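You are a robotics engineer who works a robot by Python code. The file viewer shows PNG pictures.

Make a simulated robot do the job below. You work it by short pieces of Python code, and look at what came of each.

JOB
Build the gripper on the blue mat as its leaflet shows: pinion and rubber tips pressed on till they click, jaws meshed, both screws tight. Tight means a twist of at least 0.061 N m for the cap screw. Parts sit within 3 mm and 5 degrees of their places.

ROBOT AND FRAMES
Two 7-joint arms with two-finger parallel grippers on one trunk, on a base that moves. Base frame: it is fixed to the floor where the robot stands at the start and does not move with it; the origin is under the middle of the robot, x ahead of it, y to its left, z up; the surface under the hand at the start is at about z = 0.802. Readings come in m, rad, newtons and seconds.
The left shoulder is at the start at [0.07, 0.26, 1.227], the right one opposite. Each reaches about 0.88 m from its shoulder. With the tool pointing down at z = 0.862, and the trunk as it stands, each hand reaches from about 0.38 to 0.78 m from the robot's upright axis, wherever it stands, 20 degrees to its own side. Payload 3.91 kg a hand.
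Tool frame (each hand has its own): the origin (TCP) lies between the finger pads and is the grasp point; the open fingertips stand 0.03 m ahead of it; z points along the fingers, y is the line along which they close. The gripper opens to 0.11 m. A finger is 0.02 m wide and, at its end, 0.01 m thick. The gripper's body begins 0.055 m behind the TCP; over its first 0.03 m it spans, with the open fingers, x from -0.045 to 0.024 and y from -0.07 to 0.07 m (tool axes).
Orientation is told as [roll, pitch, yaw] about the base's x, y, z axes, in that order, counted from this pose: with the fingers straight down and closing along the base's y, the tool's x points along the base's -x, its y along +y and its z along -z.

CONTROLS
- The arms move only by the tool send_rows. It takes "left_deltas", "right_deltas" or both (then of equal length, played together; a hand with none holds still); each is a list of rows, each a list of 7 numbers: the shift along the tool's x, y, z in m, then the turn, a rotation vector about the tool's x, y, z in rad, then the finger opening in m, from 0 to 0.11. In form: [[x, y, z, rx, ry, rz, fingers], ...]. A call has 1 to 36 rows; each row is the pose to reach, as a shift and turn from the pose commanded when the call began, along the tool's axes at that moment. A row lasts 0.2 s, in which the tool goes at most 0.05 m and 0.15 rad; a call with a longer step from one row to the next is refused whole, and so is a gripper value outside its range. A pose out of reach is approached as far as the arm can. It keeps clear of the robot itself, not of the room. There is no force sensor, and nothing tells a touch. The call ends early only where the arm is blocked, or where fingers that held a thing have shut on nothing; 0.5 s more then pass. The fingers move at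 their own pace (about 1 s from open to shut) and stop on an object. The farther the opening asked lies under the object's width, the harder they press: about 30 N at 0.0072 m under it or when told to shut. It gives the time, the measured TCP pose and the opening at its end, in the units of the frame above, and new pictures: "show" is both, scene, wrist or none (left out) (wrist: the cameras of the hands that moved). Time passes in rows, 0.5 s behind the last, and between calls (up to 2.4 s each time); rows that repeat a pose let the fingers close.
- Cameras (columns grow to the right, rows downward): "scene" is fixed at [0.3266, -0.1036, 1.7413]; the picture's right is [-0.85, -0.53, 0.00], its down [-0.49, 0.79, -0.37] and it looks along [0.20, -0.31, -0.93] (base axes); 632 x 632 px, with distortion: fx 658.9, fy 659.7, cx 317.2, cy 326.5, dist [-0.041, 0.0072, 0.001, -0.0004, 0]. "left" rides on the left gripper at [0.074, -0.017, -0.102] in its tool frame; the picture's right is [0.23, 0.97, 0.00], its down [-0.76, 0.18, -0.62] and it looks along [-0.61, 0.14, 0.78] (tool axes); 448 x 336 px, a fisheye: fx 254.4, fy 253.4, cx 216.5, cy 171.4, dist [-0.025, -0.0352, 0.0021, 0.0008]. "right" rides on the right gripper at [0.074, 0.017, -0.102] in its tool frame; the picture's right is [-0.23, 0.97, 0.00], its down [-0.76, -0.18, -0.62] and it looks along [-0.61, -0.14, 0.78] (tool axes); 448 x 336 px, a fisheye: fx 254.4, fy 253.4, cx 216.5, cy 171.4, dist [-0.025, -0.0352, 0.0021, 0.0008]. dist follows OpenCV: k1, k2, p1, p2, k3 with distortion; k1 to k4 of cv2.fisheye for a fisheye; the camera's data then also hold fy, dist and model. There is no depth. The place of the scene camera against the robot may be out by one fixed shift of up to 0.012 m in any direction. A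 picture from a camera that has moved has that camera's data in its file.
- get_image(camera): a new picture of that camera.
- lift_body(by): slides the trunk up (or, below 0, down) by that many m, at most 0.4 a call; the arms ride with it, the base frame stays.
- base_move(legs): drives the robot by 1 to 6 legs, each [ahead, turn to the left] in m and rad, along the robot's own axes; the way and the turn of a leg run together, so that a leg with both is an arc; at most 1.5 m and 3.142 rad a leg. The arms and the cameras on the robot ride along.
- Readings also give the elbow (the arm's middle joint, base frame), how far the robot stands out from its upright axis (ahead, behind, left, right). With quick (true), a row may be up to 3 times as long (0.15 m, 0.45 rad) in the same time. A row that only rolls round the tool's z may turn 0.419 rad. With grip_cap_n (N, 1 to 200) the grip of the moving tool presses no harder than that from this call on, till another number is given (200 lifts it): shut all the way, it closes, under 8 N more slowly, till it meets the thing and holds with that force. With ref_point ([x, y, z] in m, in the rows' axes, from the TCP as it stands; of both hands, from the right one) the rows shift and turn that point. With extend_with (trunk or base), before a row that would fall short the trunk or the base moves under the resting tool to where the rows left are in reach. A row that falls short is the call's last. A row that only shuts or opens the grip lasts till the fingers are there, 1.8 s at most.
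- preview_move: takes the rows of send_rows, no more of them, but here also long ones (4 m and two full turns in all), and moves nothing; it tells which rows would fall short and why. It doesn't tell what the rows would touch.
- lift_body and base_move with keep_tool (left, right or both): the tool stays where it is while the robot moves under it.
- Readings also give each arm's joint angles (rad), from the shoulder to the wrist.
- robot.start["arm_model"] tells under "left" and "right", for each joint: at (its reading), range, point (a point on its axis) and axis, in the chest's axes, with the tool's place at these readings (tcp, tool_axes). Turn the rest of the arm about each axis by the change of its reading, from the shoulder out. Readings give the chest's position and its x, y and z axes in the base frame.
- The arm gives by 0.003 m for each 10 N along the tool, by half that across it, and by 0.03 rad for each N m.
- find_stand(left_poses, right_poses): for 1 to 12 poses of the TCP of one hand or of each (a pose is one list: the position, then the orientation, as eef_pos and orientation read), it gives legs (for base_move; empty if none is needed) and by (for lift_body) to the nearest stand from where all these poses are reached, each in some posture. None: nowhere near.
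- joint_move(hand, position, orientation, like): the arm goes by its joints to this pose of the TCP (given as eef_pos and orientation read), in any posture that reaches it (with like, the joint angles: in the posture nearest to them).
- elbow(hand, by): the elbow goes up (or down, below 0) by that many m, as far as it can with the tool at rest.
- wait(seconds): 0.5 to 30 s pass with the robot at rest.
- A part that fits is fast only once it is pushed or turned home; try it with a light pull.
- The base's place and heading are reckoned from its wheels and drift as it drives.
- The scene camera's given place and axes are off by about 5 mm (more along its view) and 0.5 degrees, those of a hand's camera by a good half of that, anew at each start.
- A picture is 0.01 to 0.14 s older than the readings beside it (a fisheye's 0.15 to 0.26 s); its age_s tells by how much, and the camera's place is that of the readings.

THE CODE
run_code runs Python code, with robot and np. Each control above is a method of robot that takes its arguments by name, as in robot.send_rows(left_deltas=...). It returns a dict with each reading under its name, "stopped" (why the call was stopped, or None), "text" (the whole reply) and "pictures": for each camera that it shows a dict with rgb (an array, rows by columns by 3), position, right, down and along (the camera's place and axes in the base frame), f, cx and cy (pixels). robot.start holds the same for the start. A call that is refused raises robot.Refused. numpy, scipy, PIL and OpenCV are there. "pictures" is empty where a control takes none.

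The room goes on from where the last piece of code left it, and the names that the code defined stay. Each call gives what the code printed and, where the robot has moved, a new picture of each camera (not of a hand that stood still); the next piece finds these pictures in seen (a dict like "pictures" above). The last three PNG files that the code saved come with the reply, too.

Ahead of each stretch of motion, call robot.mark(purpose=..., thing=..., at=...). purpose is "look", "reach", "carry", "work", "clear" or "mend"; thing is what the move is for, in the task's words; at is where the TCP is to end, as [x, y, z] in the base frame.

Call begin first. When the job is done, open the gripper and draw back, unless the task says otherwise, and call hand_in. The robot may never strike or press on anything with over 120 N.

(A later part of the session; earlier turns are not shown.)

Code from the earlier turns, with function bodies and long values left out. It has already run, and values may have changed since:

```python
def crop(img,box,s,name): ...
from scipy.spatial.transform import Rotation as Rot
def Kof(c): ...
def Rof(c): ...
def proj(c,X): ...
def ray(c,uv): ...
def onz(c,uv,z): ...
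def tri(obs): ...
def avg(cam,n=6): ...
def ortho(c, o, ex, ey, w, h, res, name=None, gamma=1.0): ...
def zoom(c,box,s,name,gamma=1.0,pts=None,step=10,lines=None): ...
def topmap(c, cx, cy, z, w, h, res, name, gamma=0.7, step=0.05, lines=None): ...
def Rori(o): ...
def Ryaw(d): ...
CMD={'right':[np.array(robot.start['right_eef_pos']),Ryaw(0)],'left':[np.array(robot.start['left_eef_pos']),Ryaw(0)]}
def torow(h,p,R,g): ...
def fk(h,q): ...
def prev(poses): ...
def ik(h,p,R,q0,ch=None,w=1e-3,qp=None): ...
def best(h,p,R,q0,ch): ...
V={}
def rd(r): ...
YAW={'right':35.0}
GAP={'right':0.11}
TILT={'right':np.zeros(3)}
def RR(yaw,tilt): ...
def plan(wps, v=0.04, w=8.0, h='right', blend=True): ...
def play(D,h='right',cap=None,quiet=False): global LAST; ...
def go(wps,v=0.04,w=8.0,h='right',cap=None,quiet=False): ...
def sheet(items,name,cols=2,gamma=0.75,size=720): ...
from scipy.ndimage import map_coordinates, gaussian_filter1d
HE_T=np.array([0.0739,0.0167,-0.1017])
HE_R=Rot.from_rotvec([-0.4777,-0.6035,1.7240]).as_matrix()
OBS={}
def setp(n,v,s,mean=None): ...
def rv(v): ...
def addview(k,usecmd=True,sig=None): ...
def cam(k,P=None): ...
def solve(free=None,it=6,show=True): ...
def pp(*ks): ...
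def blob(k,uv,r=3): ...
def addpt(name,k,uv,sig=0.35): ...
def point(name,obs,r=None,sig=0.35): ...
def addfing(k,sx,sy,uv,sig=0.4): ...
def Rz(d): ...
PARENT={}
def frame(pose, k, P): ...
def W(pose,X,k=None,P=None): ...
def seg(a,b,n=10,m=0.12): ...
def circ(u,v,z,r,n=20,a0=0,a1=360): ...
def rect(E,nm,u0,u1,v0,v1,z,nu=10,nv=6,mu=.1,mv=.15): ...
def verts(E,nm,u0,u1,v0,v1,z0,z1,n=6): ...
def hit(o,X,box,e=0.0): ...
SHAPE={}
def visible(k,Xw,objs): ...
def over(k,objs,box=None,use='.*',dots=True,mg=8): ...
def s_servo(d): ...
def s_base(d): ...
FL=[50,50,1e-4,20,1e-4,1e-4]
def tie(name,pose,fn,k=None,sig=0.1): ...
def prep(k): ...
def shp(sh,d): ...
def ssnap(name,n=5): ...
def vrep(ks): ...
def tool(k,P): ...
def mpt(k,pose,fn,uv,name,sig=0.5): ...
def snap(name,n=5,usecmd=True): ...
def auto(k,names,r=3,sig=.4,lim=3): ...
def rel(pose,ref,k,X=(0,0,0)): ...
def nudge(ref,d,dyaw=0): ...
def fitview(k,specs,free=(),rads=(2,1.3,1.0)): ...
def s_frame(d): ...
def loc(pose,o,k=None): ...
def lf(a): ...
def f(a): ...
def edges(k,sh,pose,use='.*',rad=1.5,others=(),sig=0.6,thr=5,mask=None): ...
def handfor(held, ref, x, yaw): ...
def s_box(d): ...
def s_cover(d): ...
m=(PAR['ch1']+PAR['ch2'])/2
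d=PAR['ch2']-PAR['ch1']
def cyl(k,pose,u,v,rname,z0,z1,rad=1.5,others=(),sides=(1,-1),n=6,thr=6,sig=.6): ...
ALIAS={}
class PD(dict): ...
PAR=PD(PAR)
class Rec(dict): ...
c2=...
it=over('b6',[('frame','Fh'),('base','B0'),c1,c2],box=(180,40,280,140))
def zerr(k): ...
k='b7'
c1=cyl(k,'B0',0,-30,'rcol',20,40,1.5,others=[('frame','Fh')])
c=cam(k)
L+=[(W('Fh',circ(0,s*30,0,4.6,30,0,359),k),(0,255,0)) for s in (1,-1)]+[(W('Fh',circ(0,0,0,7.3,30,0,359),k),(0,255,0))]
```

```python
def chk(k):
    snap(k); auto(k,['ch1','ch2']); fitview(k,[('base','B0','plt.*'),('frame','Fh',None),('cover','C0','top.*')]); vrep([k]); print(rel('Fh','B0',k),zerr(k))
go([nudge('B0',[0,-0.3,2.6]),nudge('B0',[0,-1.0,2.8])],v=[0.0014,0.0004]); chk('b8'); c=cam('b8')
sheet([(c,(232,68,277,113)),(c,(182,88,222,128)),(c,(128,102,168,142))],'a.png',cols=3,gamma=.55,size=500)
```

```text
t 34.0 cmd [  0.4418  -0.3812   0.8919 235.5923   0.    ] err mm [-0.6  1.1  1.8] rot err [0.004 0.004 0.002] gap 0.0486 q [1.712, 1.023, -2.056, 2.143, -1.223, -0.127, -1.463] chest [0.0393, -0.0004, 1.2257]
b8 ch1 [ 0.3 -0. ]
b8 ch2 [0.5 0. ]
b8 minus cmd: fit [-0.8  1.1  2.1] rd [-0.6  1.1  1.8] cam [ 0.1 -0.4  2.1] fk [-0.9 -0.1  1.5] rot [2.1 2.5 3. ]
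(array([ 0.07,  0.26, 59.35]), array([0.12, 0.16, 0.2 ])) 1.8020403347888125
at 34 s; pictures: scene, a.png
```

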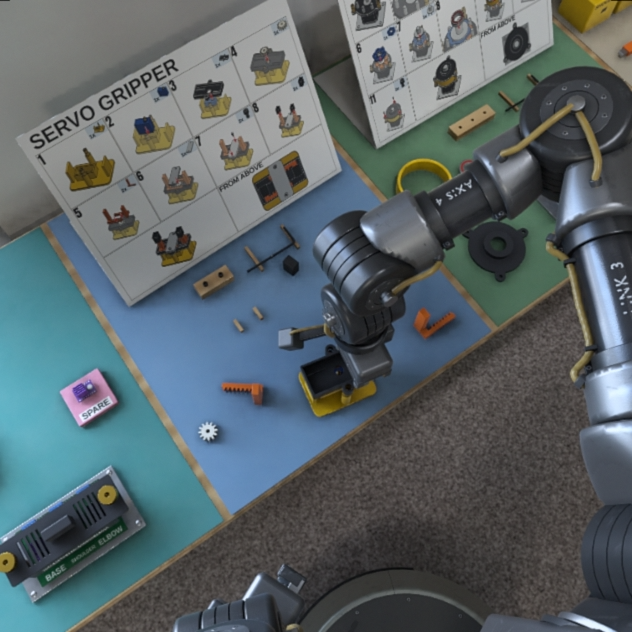

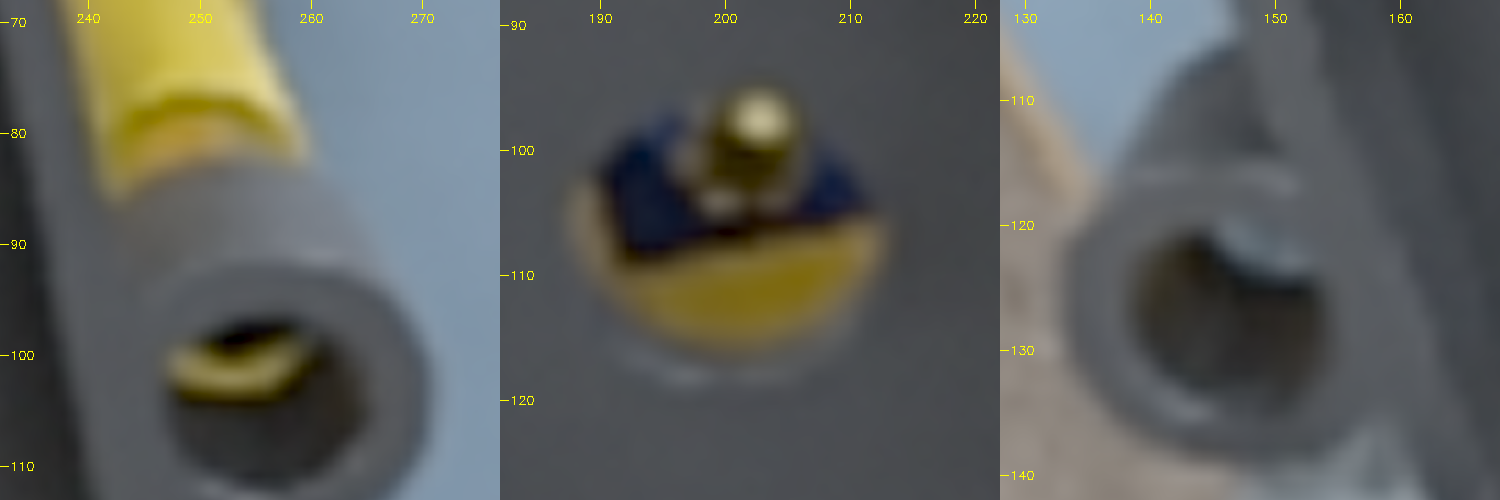

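```python
import time
t0=time.time()
auto('b4',['ch1']); auto('b5',['ch1']); fitview('b5',[('cover','C0','top.*')])
solve(it=4); print(time.time()-t0)
pp('he','fing','mat','base','frame','B0','Fh','cover'); vrep(['b4','b5','b6','b7','b8'])
for k in ('b6','b7','b8'): print(k,rel('Fh','B0',k))
its=[]
for k,s in (('a2',-1),('a2',1),('a8',-1),('a10',-1),('a9',-1),('a1',-1)):
    c=cam(k); m=proj(c,W('B0',[0,s*30,55]))[0].astype(int)
    its.append((c,(m[0]-14,m[1]-14,m[0]+14,m[1]+14),dict(lines=[(W('B0',circ(0,s*30,z,4,30,0,359)),col) for z,col in ((57,(255,0,0)),(59,(0,255,0)))])))
sheet(its,'a.png',cols=3,size=500)
```

```text
b4 ch1 [-0.2  0.5]
b5 ch1 [ 0.2 -0.1]
rms 0.38 n 3161
1.0923888683319092
he [  1.08   4.56   1.72  -2.13  -0.86 -11.94] +- [0.27 0.22 0.6  1.87 2.07 1.86]
fing [ 9.6  30.01  0.67] +- [0.11 0.54 0.11]
mat [801.98] +- [0.57]
base [100.66  76.48   3.3    9.88  41.2   21.32   2.67  24.29  43.63   4.65  16.03  40.96  30.15  57.09   3.8 ] +- [0.21 0.17 0.41 0.08 0.17 0.14 0.08 0.41 0.08 0.06 0.07 0.37 0.1  0.4  3.  ]
frame [100.12  49.12  12.82   2.9    3.08  12.81   7.95   4.71   3.     7.5 ] +- [0.2  0.12 0.37 0.07 0.05 0.36 0.06 0.04 1.5  1.5 ]
B0 [ 452.71 -363.55    0.     55.65    0.      0.  ] +- [0.22 0.22 0.   0.1  0.   0.  ]
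Fh [-20.48  -0.15 -32.55 180.     0.     0.09] +- [0.21 0.11 0.58 0.11 0.19 0.16]
cover [30.15 76.43  5.4   2.2 ] +- [0.14 0.23 0.33 0.5 ]
b4 minus cmd: fit [ 0.4 -0.3 -0.2] rd [ 0.5  0.4 -0.7] cam [ 0.4 -0.8 -0.4] fk [-0.5  1.2 -1.1] rot [-0.5 -1.6 -0.6]
b5 minus cmd: fit [ 0.5 -0.3 -1. ] rd [ 0.7  0.1 -1. ] cam [ 0.5 -1.1 -0.7] fk [-0.7  0.9 -2. ] rot [ 1.  -1.3  1.1]
b6 minus cmd: fit [ 0.3  0.1 -0. ] rd [ 1.3 -0.9 -0.9] cam [ 0.5 -1.2  0.4] fk [0.5 0.2 0.9] rot [-2.2  1.4  1.9]
b7 minus cmd: fit [-0.4  0.5  4. ] rd [0.4 0.8 4.3] cam [-0.4 -1.4  3.8] fk [-1.2  0.5  5.6] rot [-0.2 -3.2  2.6]
b8 minus cmd: fit [-0.6  0.8  1.7] rd [-0.6  1.1  1.8] cam [ 0.1 -0.4  2.1] fk [-0.9 -0.1  1.5] rot [2.4 2.8 2.5]
b6 (array([ 0.38,  0.06, 64.46]), array([ 0.06,  0.23, -0.  ]))
b7 (array([-0.02,  0.73, 58.62]), array([ 0.09, -0.01, -0.16]))
b8 (array([ 0.07,  0.26, 59.06]), array([0.09, 0.06, 0.21]))
at 34 s; pictures: a.png
```

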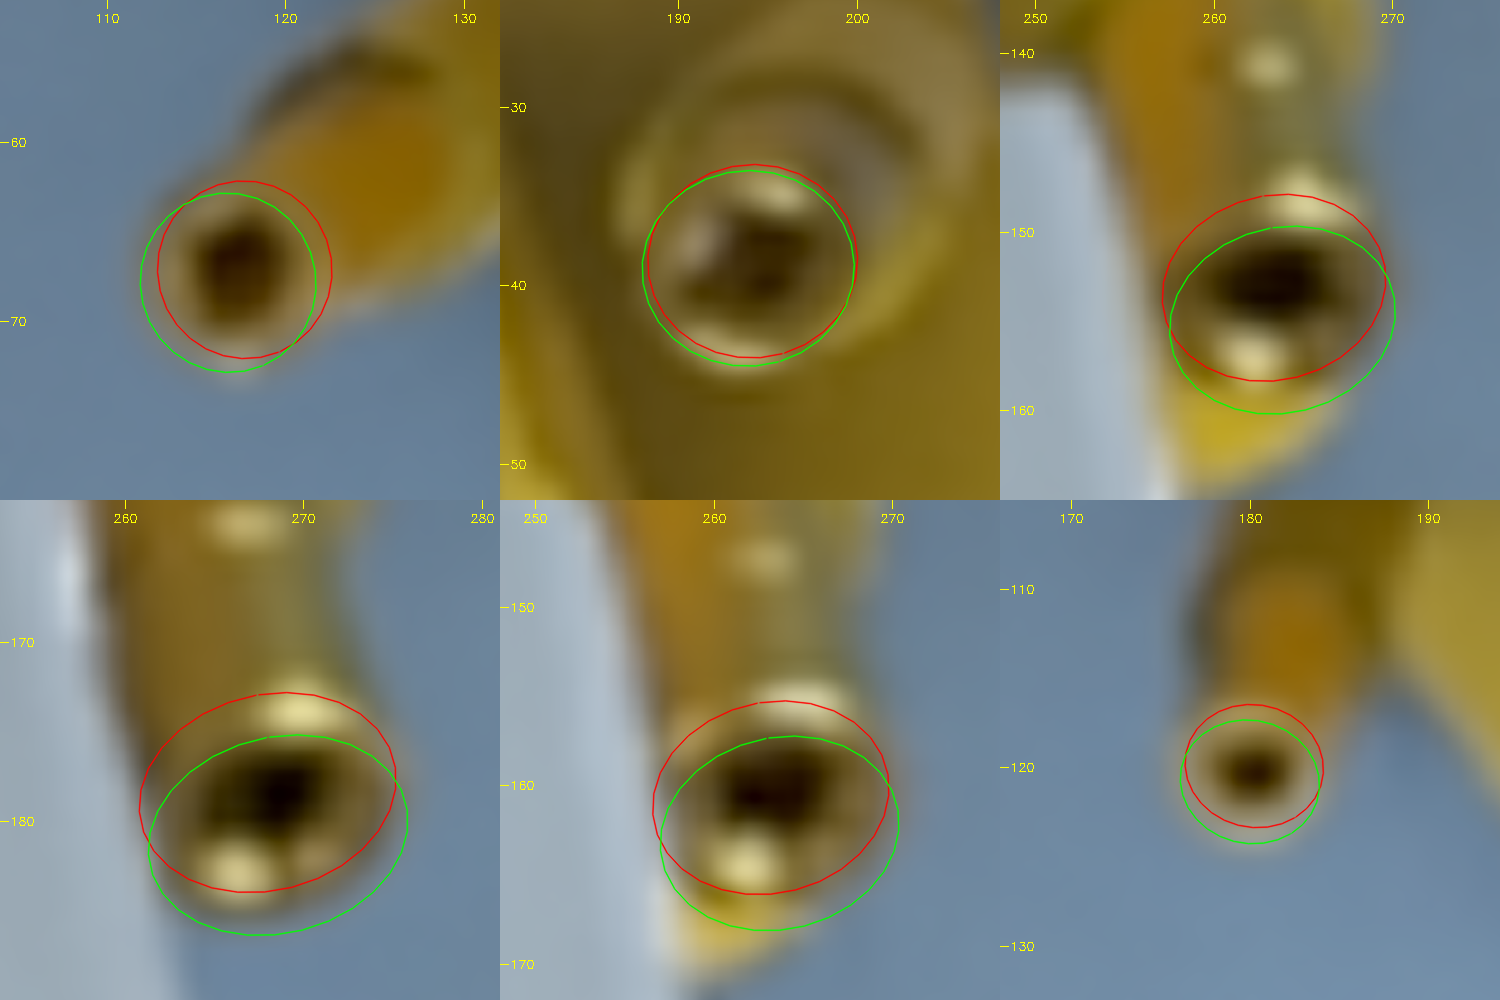

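```python
def tool(k,P):
    k=V[k].get('tv',k)
    d=P['v_'+k]*1e-3; dR=rv(d[3:]); R=V[k]['tR']; arm=R[:,2]*0.10
    return V[k]['tp']+d[:3]+dR@arm-arm, dR@R
ssnap('S3',10); V['S3']['tv']='b8'
snap('b8x',20); V['b8']['rgb']=V['b8x']['rgb']; prep('b8'); del PAR['v_b8x']
it=over('S3',[('frame','Fh'),('base','B0')],box=(290,335,380,425))
c=cam('b8'); k='b8'
L=[(W('B0',circ(0,s*30,57.4,4,30,0,359),k),(255,0,0)) for s in (1,-1)]+[(W('B0',circ(0,-30,41,r_,30,-90,90),k),(255,0,0)) for r_ in (4,6.5)]
L+=[(W('Fh',circ(0,s*30,0,r_,30,0,359),k),(0,255,0)) for s in (1,-1) for r_ in (4.7,7.95)]
sheet([it,('S3',(290,335,380,425)),(c,(230,55,290,115),dict(lines=L)),(c,(128,100,168,140),dict(lines=L))],'a.png',gamma=.55)
```

```text
at 34 s; pictures: a.png
```

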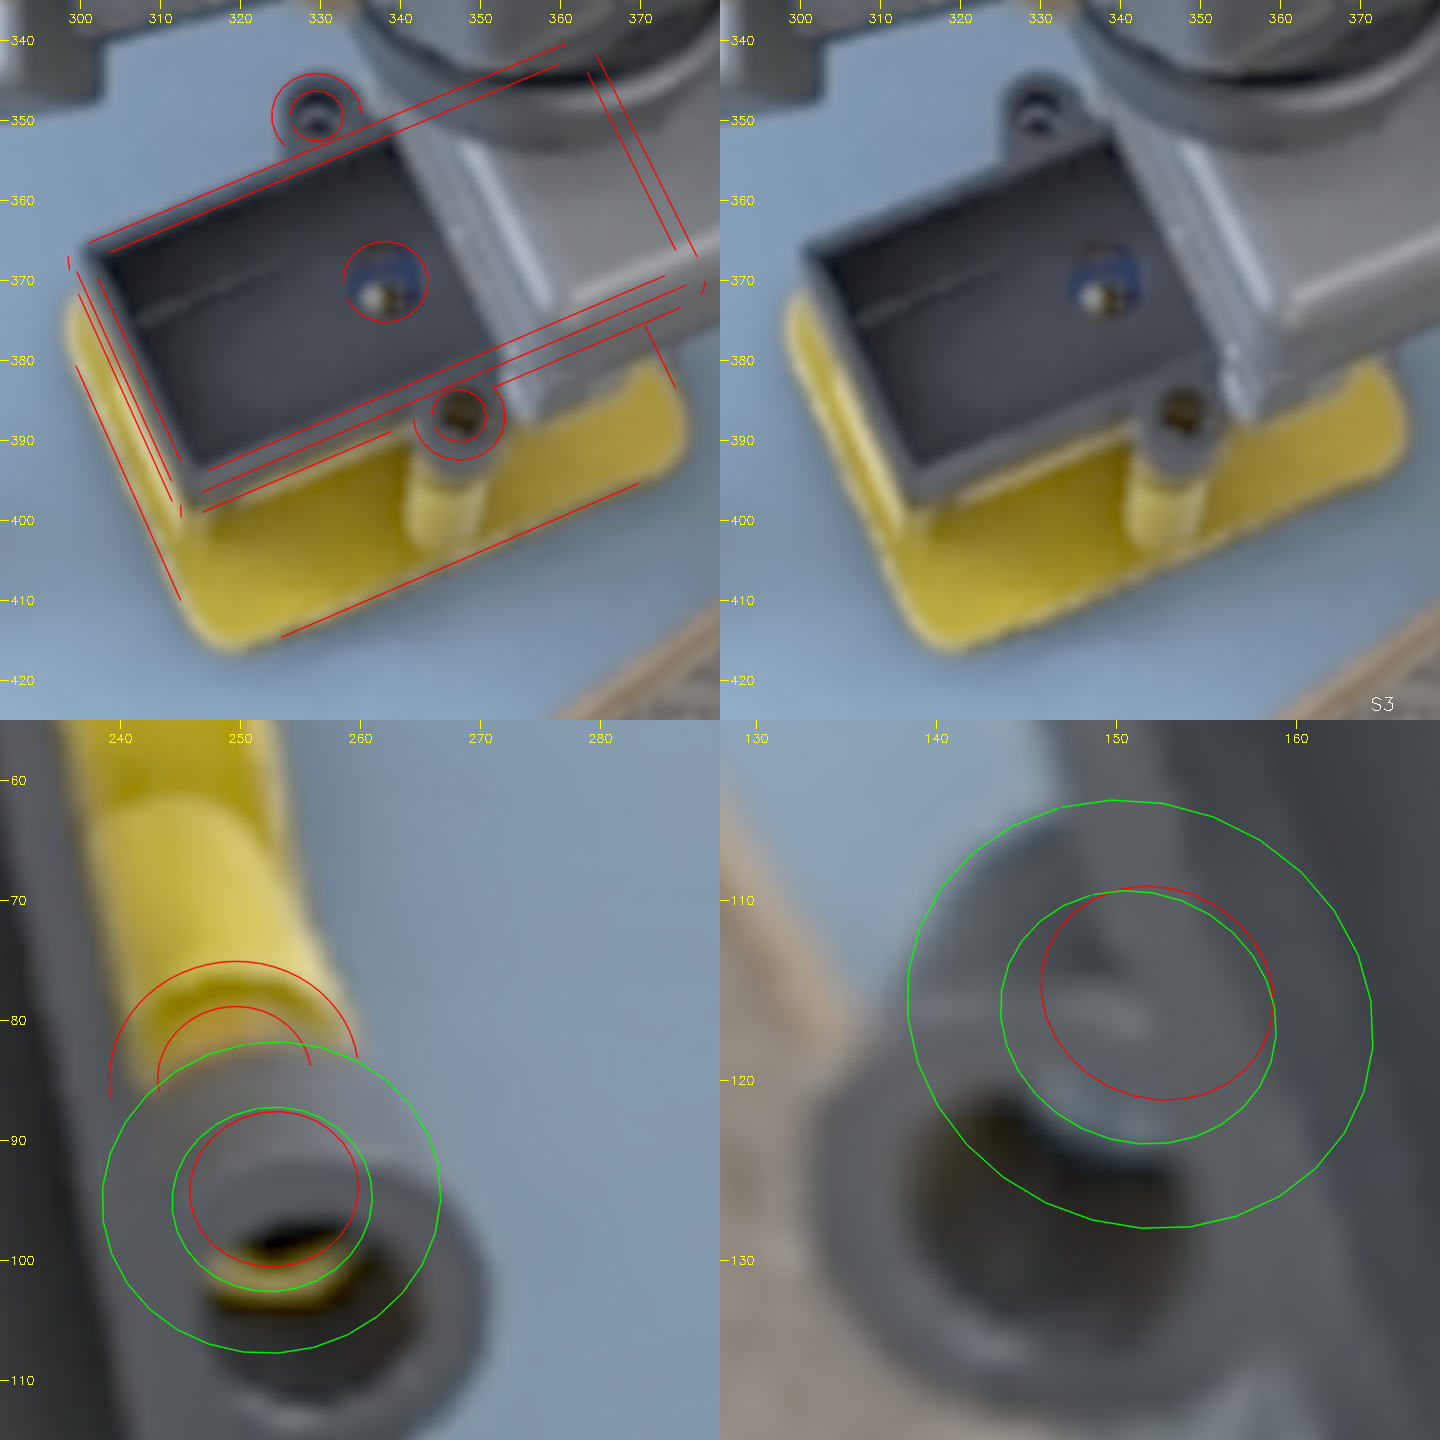

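```python
mpt('S3','Fh',lambda P:[0,30,P['frame'][5]],blob('S3',(347.8,386.6),4),'e2',.25); print(blob('S3',(347.8,386.6),4))
edges('S3','frame','Fh','earM|topv-|topu\\+|botu\\+',1.3,mask=lambda nm,X,uv:X[:,0]>-5,sig=.8)
for k in ('b7','b8'):
    OBS[('touch',k)]=(lambda k:lambda P:np.array([(W('Fh',[0,0,0],k,P)[2]*1e3-P['mat'][0]-P['base'][13]-0.3)/0.2]))(k); OBS[('touch',k)].c=100
solve(it=4)
pp('he','fing','mat','base','frame','B0','Fh','cover'); vrep(['b4','b5','b6','b7','b8'])
for k in ('b6','b7','b8'): print(k,rel('Fh','B0',k))
go([nudge('B0',[1.1,0.1,0.3])],v=0.0004); chk('b9'); c=cam('b9')
sheet([(c,(232,68,277,113)),(c,(182,88,222,128)),(c,(128,102,168,142))],'a.png',cols=3,gamma=.55,size=500)
```

```text
[347.9622 386.4303]
rms 0.38 n 3203
he [  0.85   4.52   1.55  -2.11  -0.19 -11.67] +- [0.26 0.22 0.6  1.86 2.06 1.86]
fing [ 9.57 29.8   0.65] +- [0.11 0.54 0.11]
mat [801.78] +- [0.56]
base [100.43  76.47   3.83   9.86  41.13  21.29   2.67  24.88  43.56   4.64  16.01  41.56  30.11  57.9    3.8 ] +- [0.2  0.17 0.37 0.08 0.17 0.14 0.08 0.35 0.08 0.06 0.07 0.32 0.1  0.31 3.  ]
frame [100.21  49.19  13.24   2.9    3.09  13.28   7.96   4.71   3.     7.5 ] +- [0.2  0.12 0.32 0.07 0.05 0.3  0.05 0.04 1.5  1.5 ]
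B0 [ 452.68 -363.46    0.     55.64    0.      0.  ] +- [0.22 0.21 0.   0.1  0.   0.  ]
Fh [-20.33  -0.2  -32.98 179.99   0.03   0.1 ] +- [0.21 0.11 0.56 0.11 0.19 0.16]
cover [30.14 76.37  5.75  2.2 ] +- [0.14 0.23 0.3  0.5 ]
b4 minus cmd: fit [ 0.5 -0.3 -0. ] rd [ 0.5  0.4 -0.7] cam [ 0.4 -0.8 -0.4] fk [-0.5  1.2 -1.1] rot [-0.7 -1.7 -0.8]
b5 minus cmd: fit [ 0.5 -0.3 -0.8] rd [ 0.7  0.1 -1. ] cam [ 0.5 -1.1 -0.7] fk [-0.7  0.9 -2. ] rot [ 0.9 -1.5  0.6]
b6 minus cmd: fit [ 0.3  0.1 -0.1] rd [ 1.3 -0.9 -0.9] cam [ 0.5 -1.2  0.4] fk [0.5 0.2 0.9] rot [-2.3  1.7  2.2]
b7 minus cmd: fit [-0.5  0.5  3.9] rd [0.4 0.8 4.3] cam [-0.4 -1.4  3.8] fk [-1.2  0.5  5.6] rot [-0.5 -3.1  2.8]
b8 minus cmd: fit [-0.7  0.5  1.3] rd [-0.6  1.1  1.8] cam [ 0.1 -0.4  2.1] fk [-0.9 -0.1  1.5] rot [2.4 2.5 2.4]
b6 (array([ 0.11,  0.09, 64.14]), array([0.07, 0.26, 0.04]))
b7 (array([-0.29,  0.75, 58.23]), array([ 0.1 ,  0.02, -0.13]))
b8 (array([-0.39,  0.15, 58.4 ]), array([0.08, 0.06, 0.23]))
t 34.8 cmd [  0.4424  -0.3802   0.8922 235.5923   0.    ] err mm [-0.3  0.4  1.3] rot err [0.002 0.005 0.002] gap 0.0486 q [1.712, 1.021, -2.056, 2.14, -1.223, -0.126, -1.464] chest [0.0391, -0.0005, 1.2258]
b9 ch1 [ 0.2 -0.2]
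b9 ch2 [ 0.  -0.2]
b9 minus cmd: fit [-0.6 -0.5  0.7] rd [-0.3  0.4  1.3] cam [-0.7 -1.2  0.6] fk [-0.9 -1.2  1.2] rot [1.  3.8 3.4]
(array([-0.11, -0.34, 58.04]), array([0.14, 0.17, 0.24])) 1.0455556896232787
at 35 s; pictures: scene, a.png
```

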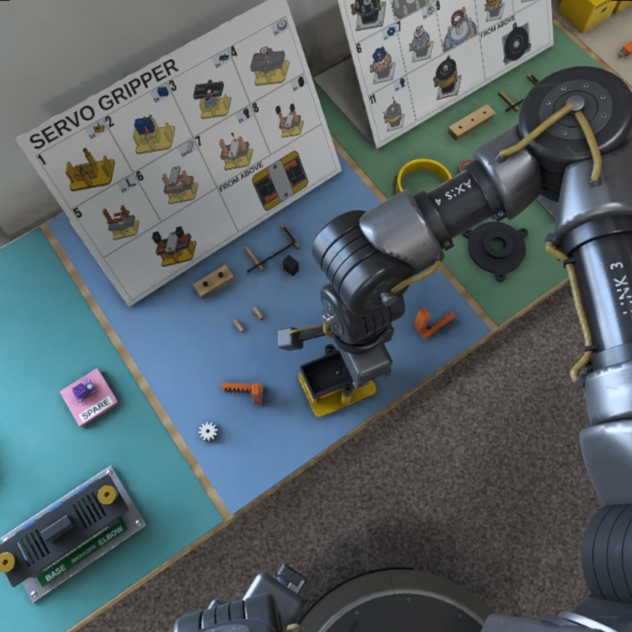

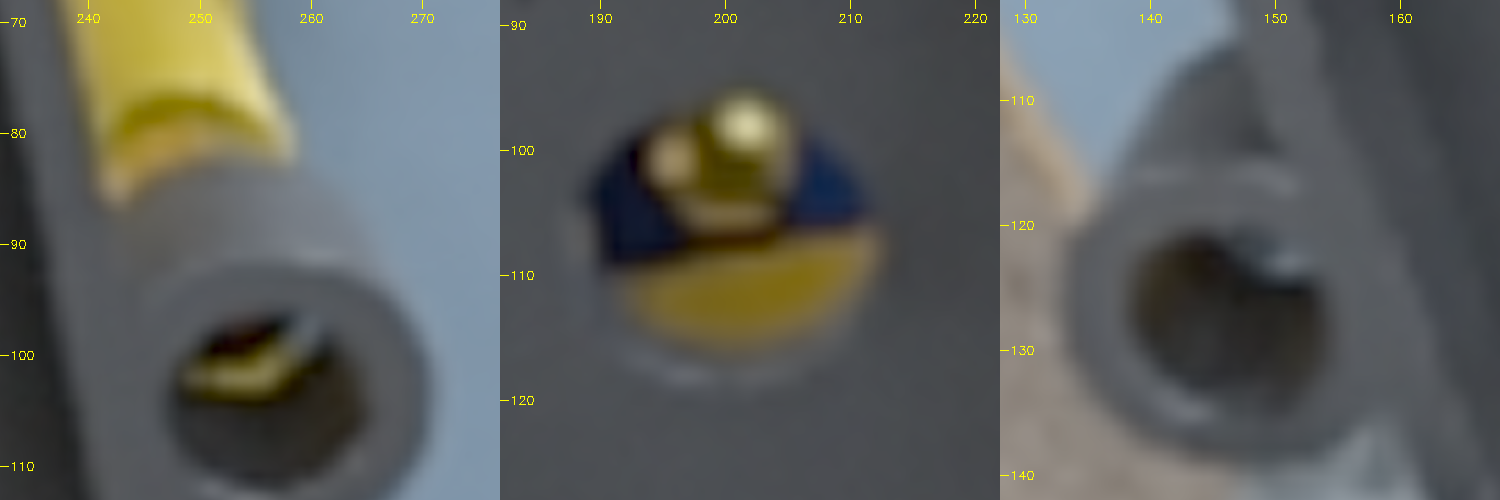

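```python
go([nudge('B0',[0.2,0.35,-1.5])],v=0.0006); chk('b10'); c=cam('b10')
its=[(c,(232,68,277,113)),(c,(182,88,222,128)),(c,(128,102,168,142))]
z=rel('Fh','B0','b10')[0][2]
if z<57.0:
    go([nudge('B0',[0,0,44-z]),nudge('B0',[0,0,41.0-z+max(zerr('b10'),0)])],v=[0.003,0.0015]); chk('b11'); c=cam('b11')
    its+=[(c,(232,68,277,113)),(c,(182,88,222,128)),(c,(128,102,168,142))]
sheet(its,'a.png',cols=3,gamma=.55,size=500)
```

```text
t 35.6 cmd [  0.4422  -0.3799   0.8907 235.5923   0.    ] err mm [-0.1 -0.4  0.1] rot err [-0.004  0.003  0.   ] gap 0.0486 q [1.707, 1.014, -2.058, 2.142, -1.222, -0.136, -1.456] chest [0.0398, -0.0009, 1.2257]
b10 ch1 [-0.1 -0.2]
b10 ch2 [ 0.1 -0.4]
b10 minus cmd: fit [-0.4 -0.2  0.6] rd [-0.1 -0.4  0.1] cam [-0.3 -1.3 -0.1] fk [-0.3 -0.4  0.3] rot [-4.1  1.7  2.5]
(array([ 0.35, -0.19, 56.47]), array([ 0.09,  0.34, -0.02])) 0.10918727977049514
t 37.3 cmd [  0.4422  -0.3799   0.8753 235.5923   0.    ] err mm [0.2 0.1 1.2] rot err [-0.008  0.003  0.002] gap 0.0486 q [1.669, 1.007, -2.061, 2.117, -1.197, -0.164, -1.473] chest [0.0391, -0.0002, 1.2259]
b11 ch1 [0.1 0.5]
b11 ch2 [0.2 0.5]
b11 minus cmd: fit [-0.6 -0.2  0.8] rd [0.2 0.1 1.2] cam [-1.1 -0.7  1.7] fk [ 0.5 -0.3  2.5] rot [-4.5  1.9  5.3]
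(array([ 0.2 , -0.01, 41.31]), array([ 0.25,  0.37, -0.03])) 1.7817429270213792
at 37 s; pictures: scene, right, a.png
```

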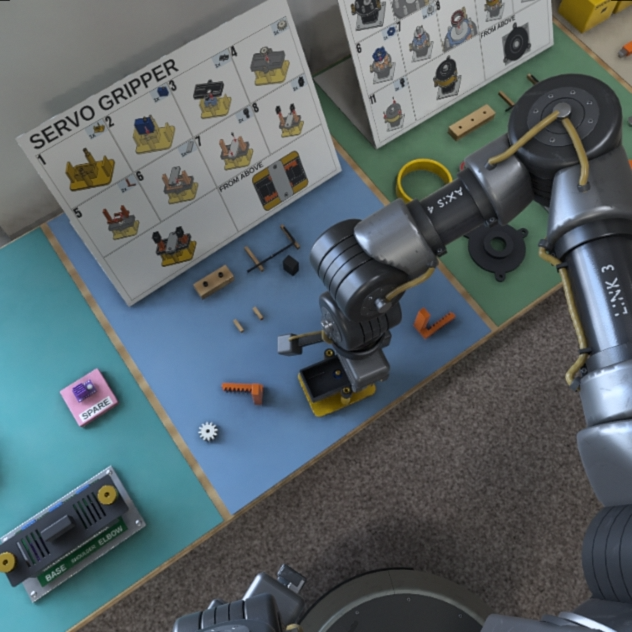

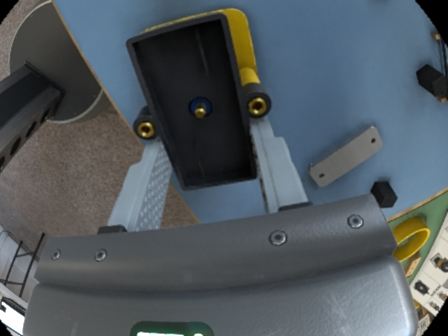

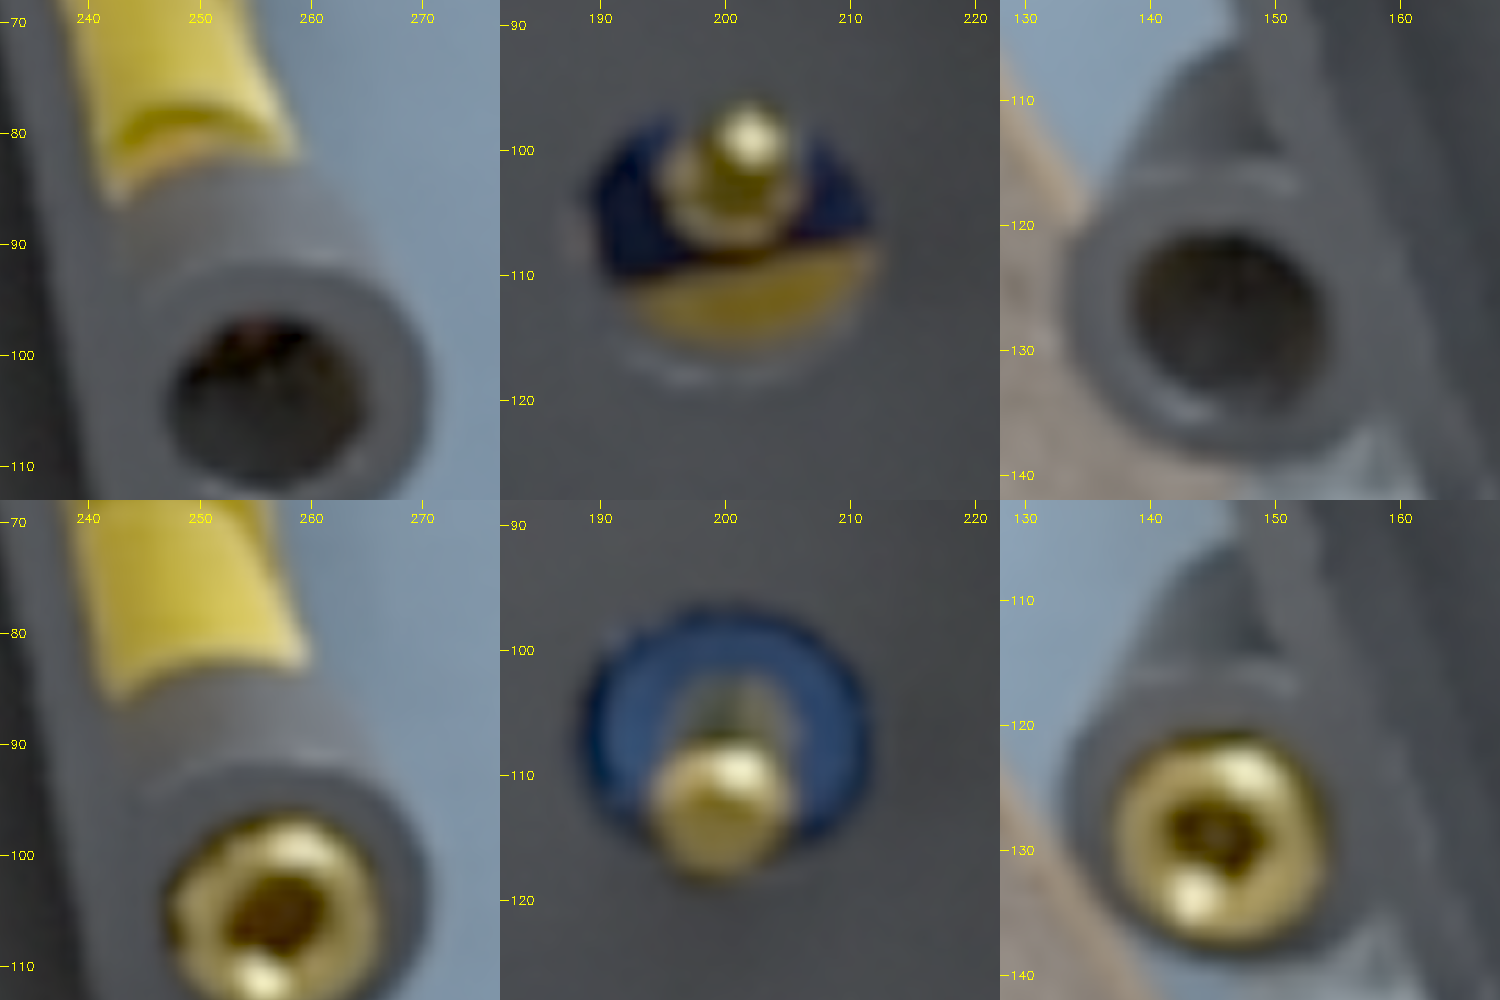

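```python
addpt('post1','b11',(256.9,105.6)); addpt('post2','b11',(145.3,129.0)); mpt('b11','SVb',lambda P:[P['servo'][3],0,P['servo'][4]],(199.8,112.7),'sh',.35)
OBS[('touch','b11')]=lambda P:np.array([(W('Fh',[0,0,0],'b11',P)[2]*1e3-P['mat'][0]-P['base'][11])/0.2])
def s_pinion(d):
    H,ro,rr,wt,wr,rh=d; E={}
    for i in range(12):
        R=Rz(30*i)
        E['fa%d'%i]=seg((rr,wr,H),(ro,wt,H),3,.25)@R.T; E['fb%d'%i]=seg((rr,-wr,H),(ro,-wt,H),3,.25)@R.T; E['t%d'%i]=seg((ro,-wt,H),(ro,wt,H),2,.4)@R.T
    E['hole']=circ(0,0,H,rh,16)
    return E,[(-8,8,-8,8,0,H)]
SHAPE['pinion']=s_pinion; setp('pinion',[8,14,9.6,0.7,2.0,2.8],[1,.5,1e-4,.3,.3,.5])
def phase(k,X,r=12):
    a=np.arange(0,360,2.); Q=X+np.stack([np.cos(np.radians(a)),np.sin(np.radians(a)),0*a],1)*r*1e-3; uv=proj(cam(k),Q); ok=visible(k,Q,[])
    I=map_coordinates(V[k]['rgb'].mean(2),[uv[:,1],uv[:,0]],order=1); I=I-I[ok].mean()
    return np.degrees(np.angle((I*np.exp(12j*np.radians(a)))[ok].sum()))/12
print([phase(k,PAR['pin']*1e-3) for k in ('S0','a2','a5','a6','a7')])
setp('P0',[PAR['pin'][0],PAR['pin'][1],0,phase('a7',PAR['pin']*1e-3),0,0],FL)
for rad in (1.3,1.0):
    for k in ('S0','a2','a5','a6','a7'): edges(k,'pinion','P0','.*',rad,sig=.9,thr=15)
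    solve(['P0','pinion'])
solve(it=3)
pp('he','mat','base','servo','frame','B0','SVb','pinion','P0','pin'); print(rel('Fh','B0','b11'),rel('SVb','B0',None,[PAR['servo'][3],0,PAR['servo'][4]]))
sheet([over('a7',[('pinion','P0')]),over('a5',[('pinion','P0')])],'a.png')
sheet([('a6',(15,30,115,130)),('a5',(40,100,140,200)),('a3',(85,80,165,160)),('S0',(210,365,275,430))],'b.png')
```

```text
[np.float64(10.822089516939137), np.float64(10.993335031663824), np.float64(10.007456035270238), np.float64(10.363535367268788), np.float64(11.059261670935724)]
rms 0.29 n 398
rms 0.27 n 416
rms 0.36 n 3815
he [  0.73   4.48   1.41  -2.11   0.45 -11.56] +- [0.25 0.21 0.59 1.83 2.01 1.82]
mat [801.66] +- [0.56]
base [100.41  76.5    3.82   9.85  41.12  21.3    2.67  24.91  43.56   4.64  16.02  41.63  30.09  57.87   3.8 ] +- [0.19 0.16 0.34 0.08 0.17 0.14 0.08 0.33 0.08 0.06 0.07 0.28 0.09 0.3  3.  ]
servo [39.22 19.61 35.69  9.75 47.46  2.9 ] +- [0.17 0.1  0.27 0.35 0.55 2.  ]
frame [100.22  49.21  13.38   2.9    3.09  13.45   7.96   4.71   3.     7.5 ] +- [0.2  0.12 0.3  0.07 0.05 0.28 0.05 0.04 1.5  1.5 ]
B0 [ 452.76 -363.47    0.     55.64    0.      0.  ] +- [0.2 0.2 0.  0.1 0.  0. ]
SVb [ 10.02  -0.16   5.44 180.42   0.     0.  ] +- [0.27 0.18 0.47 0.6  0.   0.  ]
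pinion [ 8.41 13.59  9.6   0.9   1.7   2.89] +- [0.44 0.12 0.   0.14 0.13 0.12]
P0 [ 573.18 -200.6     0.     11.07    0.      0.  ] +- [0.46 0.37 0.   0.38 0.   0.  ]
pin [ 572.93 -200.79  810.52] +- [0.62 0.46 0.88]
(array([ 0.05,  0.14, 41.66]), array([ 0.27,  0.22, -0.02])) (array([ 0.27, -0.23, 52.9 ]), array([-179.58,    0.  ,    0.  ]))
at 37 s; pictures: a.png, b.png
```

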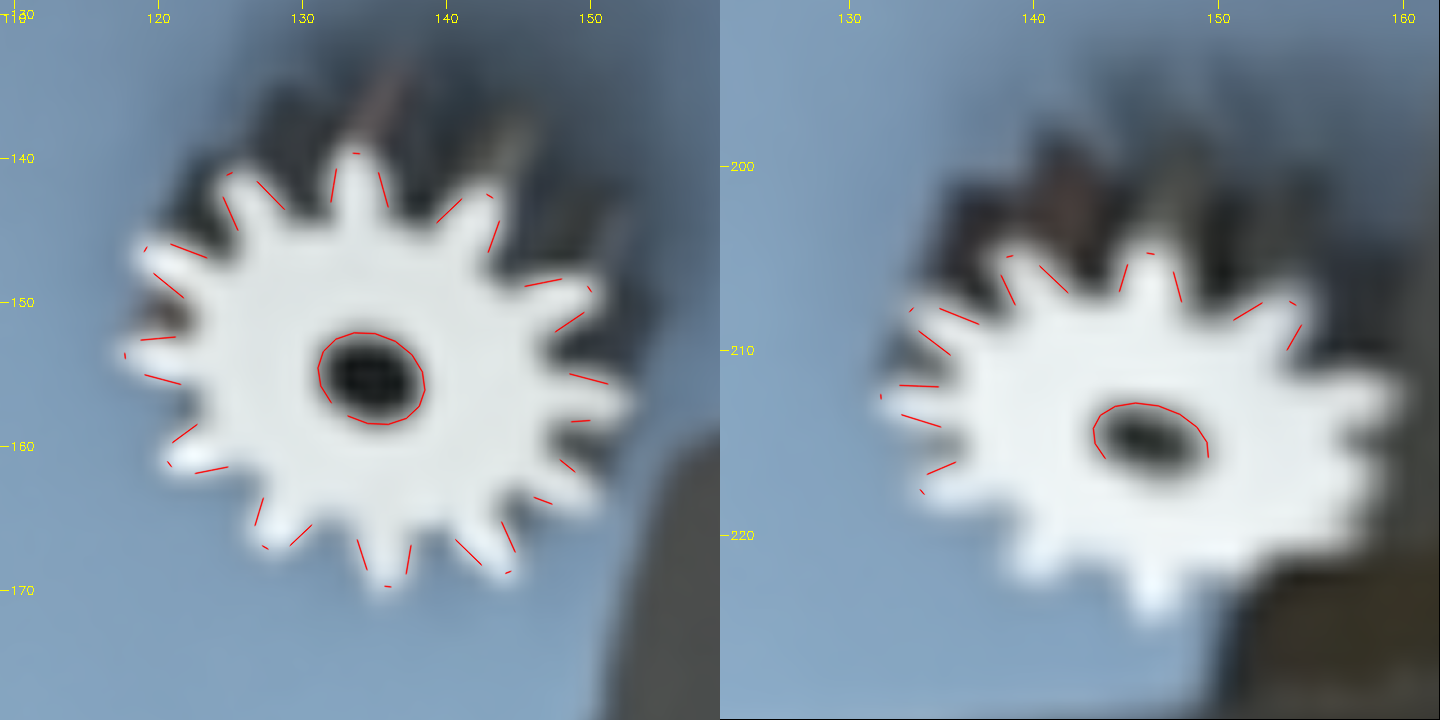

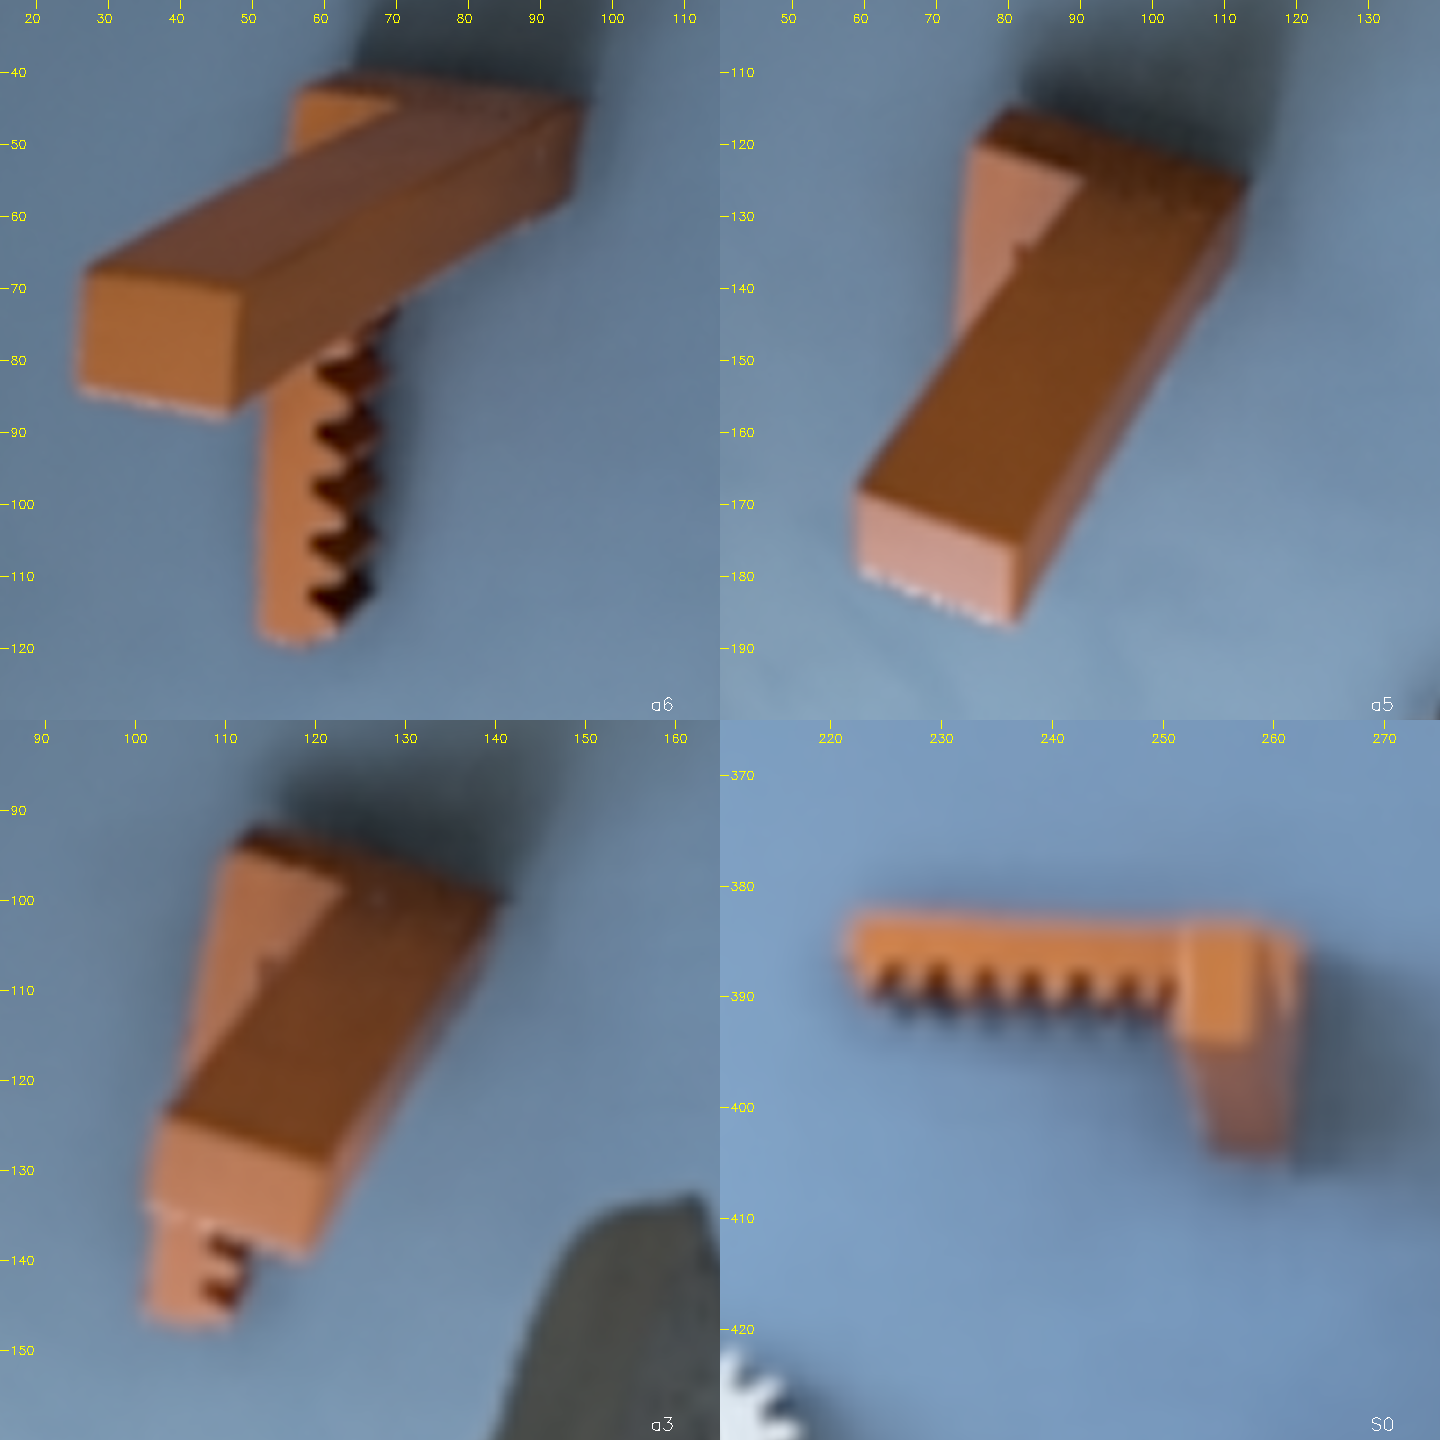

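```python
def s_jaw(d):
    fu,fv,H,vb,vr,vt,rh,ue,t0=d; E={}
    rect(E,'top',-fu/2,fu/2,-fv/2,fv/2,H,5,7,.2,.15); rect(E,'bot',-fu/2,fu/2,-fv/2,vb,0,5,10,.2,.1); del E['botv+'],E['botu-']; verts(E,'ver',-fu/2,fu/2,-fv/2,fv/2,rh-4,H+4,10)
    E['back']=seg((ue,vb,rh),(fu/2,vb,rh),18,.05); E['backb']=seg((ue,vb,0),(fu/2,vb,0),18,.05); E['end']=seg((ue,vr,rh),(ue,vb,rh),3,.25); E['endb']=seg((ue,vr,0),(ue,vb,0),3,.25); E['heel']=seg((fu/2,fv/2,rh),(fu/2,vb,rh),5,.2)
    for i in range(7):
        u=t0-i*2*np.pi
        E['fa%d'%i]=seg((u+2.3,vr,rh),(u+0.7,vt,rh),3,.25); E['fb%d'%i]=seg((u-2.3,vr,rh),(u-0.7,vt,rh),3,.25)
    return E,[(-fu/2,fu/2,-fv/2,fv/2,0,H),(-fu/2,fu/2,-fv/2,vb,0,rh),(ue,fu/2,vr,vb,0,rh)]
SHAPE['jaw']=s_jaw; setp('jaw',[10,16,50,20.7,14.5,10,8,-55,-14],[.7,.7,3,.7,.05,.05,1,1,.7])
X1=tri([(cam('a6'),(48.5,70.3)),(cam('a5'),(81.3,175.8)),(cam('a3'),(121.6,129))])[0]; X2=tri([(cam('a6'),(26.3,67.6)),(cam('a5'),(58.5,167.8)),(cam('a3'),(102.5,123.8))])[0]; print(X1,X2)
d=X2-X1; yj=np.degrees(np.arctan2(d[1],d[0]))-90+360; m=(X1+X2)/2*1e3-Rz(yj)@[5,0,0]; PAR['jaw'][2]=m[2]-PAR['mat'][0]; setp('J1',[m[0],m[1],0,yj,0,0],FL)
for rad in (2,1.5,1.0):
    for k in ('S0','a1','a2','a3','a4','a5','a6','a7'): edges(k,'jaw','J1','.*' if rad<2 else '(top|bot|ver|back).*',rad,sig=.8,thr=6)
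    solve(['J1','jaw'])
solve(it=3); pp('jaw','J1','P0')
def release(gap,z,up=0.0,v=0.015,hold=3):
    p=CMD['right'][0]
    D=plan([(None,None,p[2]+up,None,gap)]); D2=plan([(None,None,z,None,gap)],v=v); D2[:,4]=gap
    return np.vstack([D[-1:]]*hold+[D2])
def chain(D,wps,v=0.04,w=8.0):
    h='right'; sv=(CMD[h],YAW[h],GAP[h],TILT[h]); s=D[-1]
    CMD[h]=[s[:3].copy(),None]; YAW[h]=s[3]; GAP[h]=s[4]; TILT[h]=np.r_[s[5:7],0]
    try: D2=plan(wps,v,w)
    finally: CMD[h],YAW[h],GAP[h],TILT[h]=sv
    return np.vstack([D,D2])
p=CMD['right'][0].copy(); g=W('P0',[0,0,32.5]); yw=PAR['P0'][3]+165
robot.mark(purpose='clear',thing='black frame',at=[p[0],p[1],0.905])
play(release(0.06,0.905,0.001))
robot.mark(purpose='reach',thing='pinion',at=g.tolist())
go([(p[0]+0.02,p[1]+0.025,0.915,228,0.055),(g[0]-0.01,g[1]-0.015,0.905,yw+2,0.042),(g[0],g[1],0.88,yw,0.042),(g[0],g[1],0.853,yw,0.042)],v=[0.03,0.04,0.025,0.012]); snap('c1'); ssnap('S4')
PARENT['Fb']='B0'; setp('Fb',[0,0,41.63,0,0,0],[.4,.4,.1,.5,1e-4,1e-4])
sheet([over('c1',[('pinion','P0')]),over('S4',[('base','B0'),('frame','Fb')])],'a.png')
```

```text
[ 0.5312 -0.2757  0.8579] [ 0.5392 -0.2892  0.8581]
rms 0.46 n 551
rms 0.39 n 802
rms 0.34 n 804
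rms 0.35 n 4619
jaw [  9.4   15.44  57.77  21.04  14.51  10.     8.53 -55.47 -14.44] +- [0.1  0.1  0.21 0.14 0.05 0.05 0.24 0.28 0.15]
J1 [ 538.57 -280.04    0.    208.94    0.      0.  ] +- [0.28 0.23 0.   0.21 0.   0.  ]
P0 [ 573.16 -200.77    0.     11.05    0.      0.  ] +- [0.42 0.34 0.   0.35 0.   0.  ]
t 38.8 cmd [  0.4422  -0.3799   0.905  235.5923   0.06  ] err mm [0.3 1.  0.2] rot err [-0.001 -0.007 -0.002] gap 0.0596 q [1.752, 1.023, -2.065, 2.166, -1.234, -0.113, -1.44] chest [0.0392, -0.0012, 1.2261]
t 41.5 cmd [  0.5732  -0.2008   0.853  176.0466   0.042 ] err mm [ 0.9  0.3 -1.3] rot err [-0.001  0.003  0.003] gap 0.0426 q [1.595, 0.412, -2.011, 1.614, -1.14, 0.007, -0.307] chest [0.0408, -0.0001, 1.2213]
at 42 s; pictures: scene, right, a.png
```

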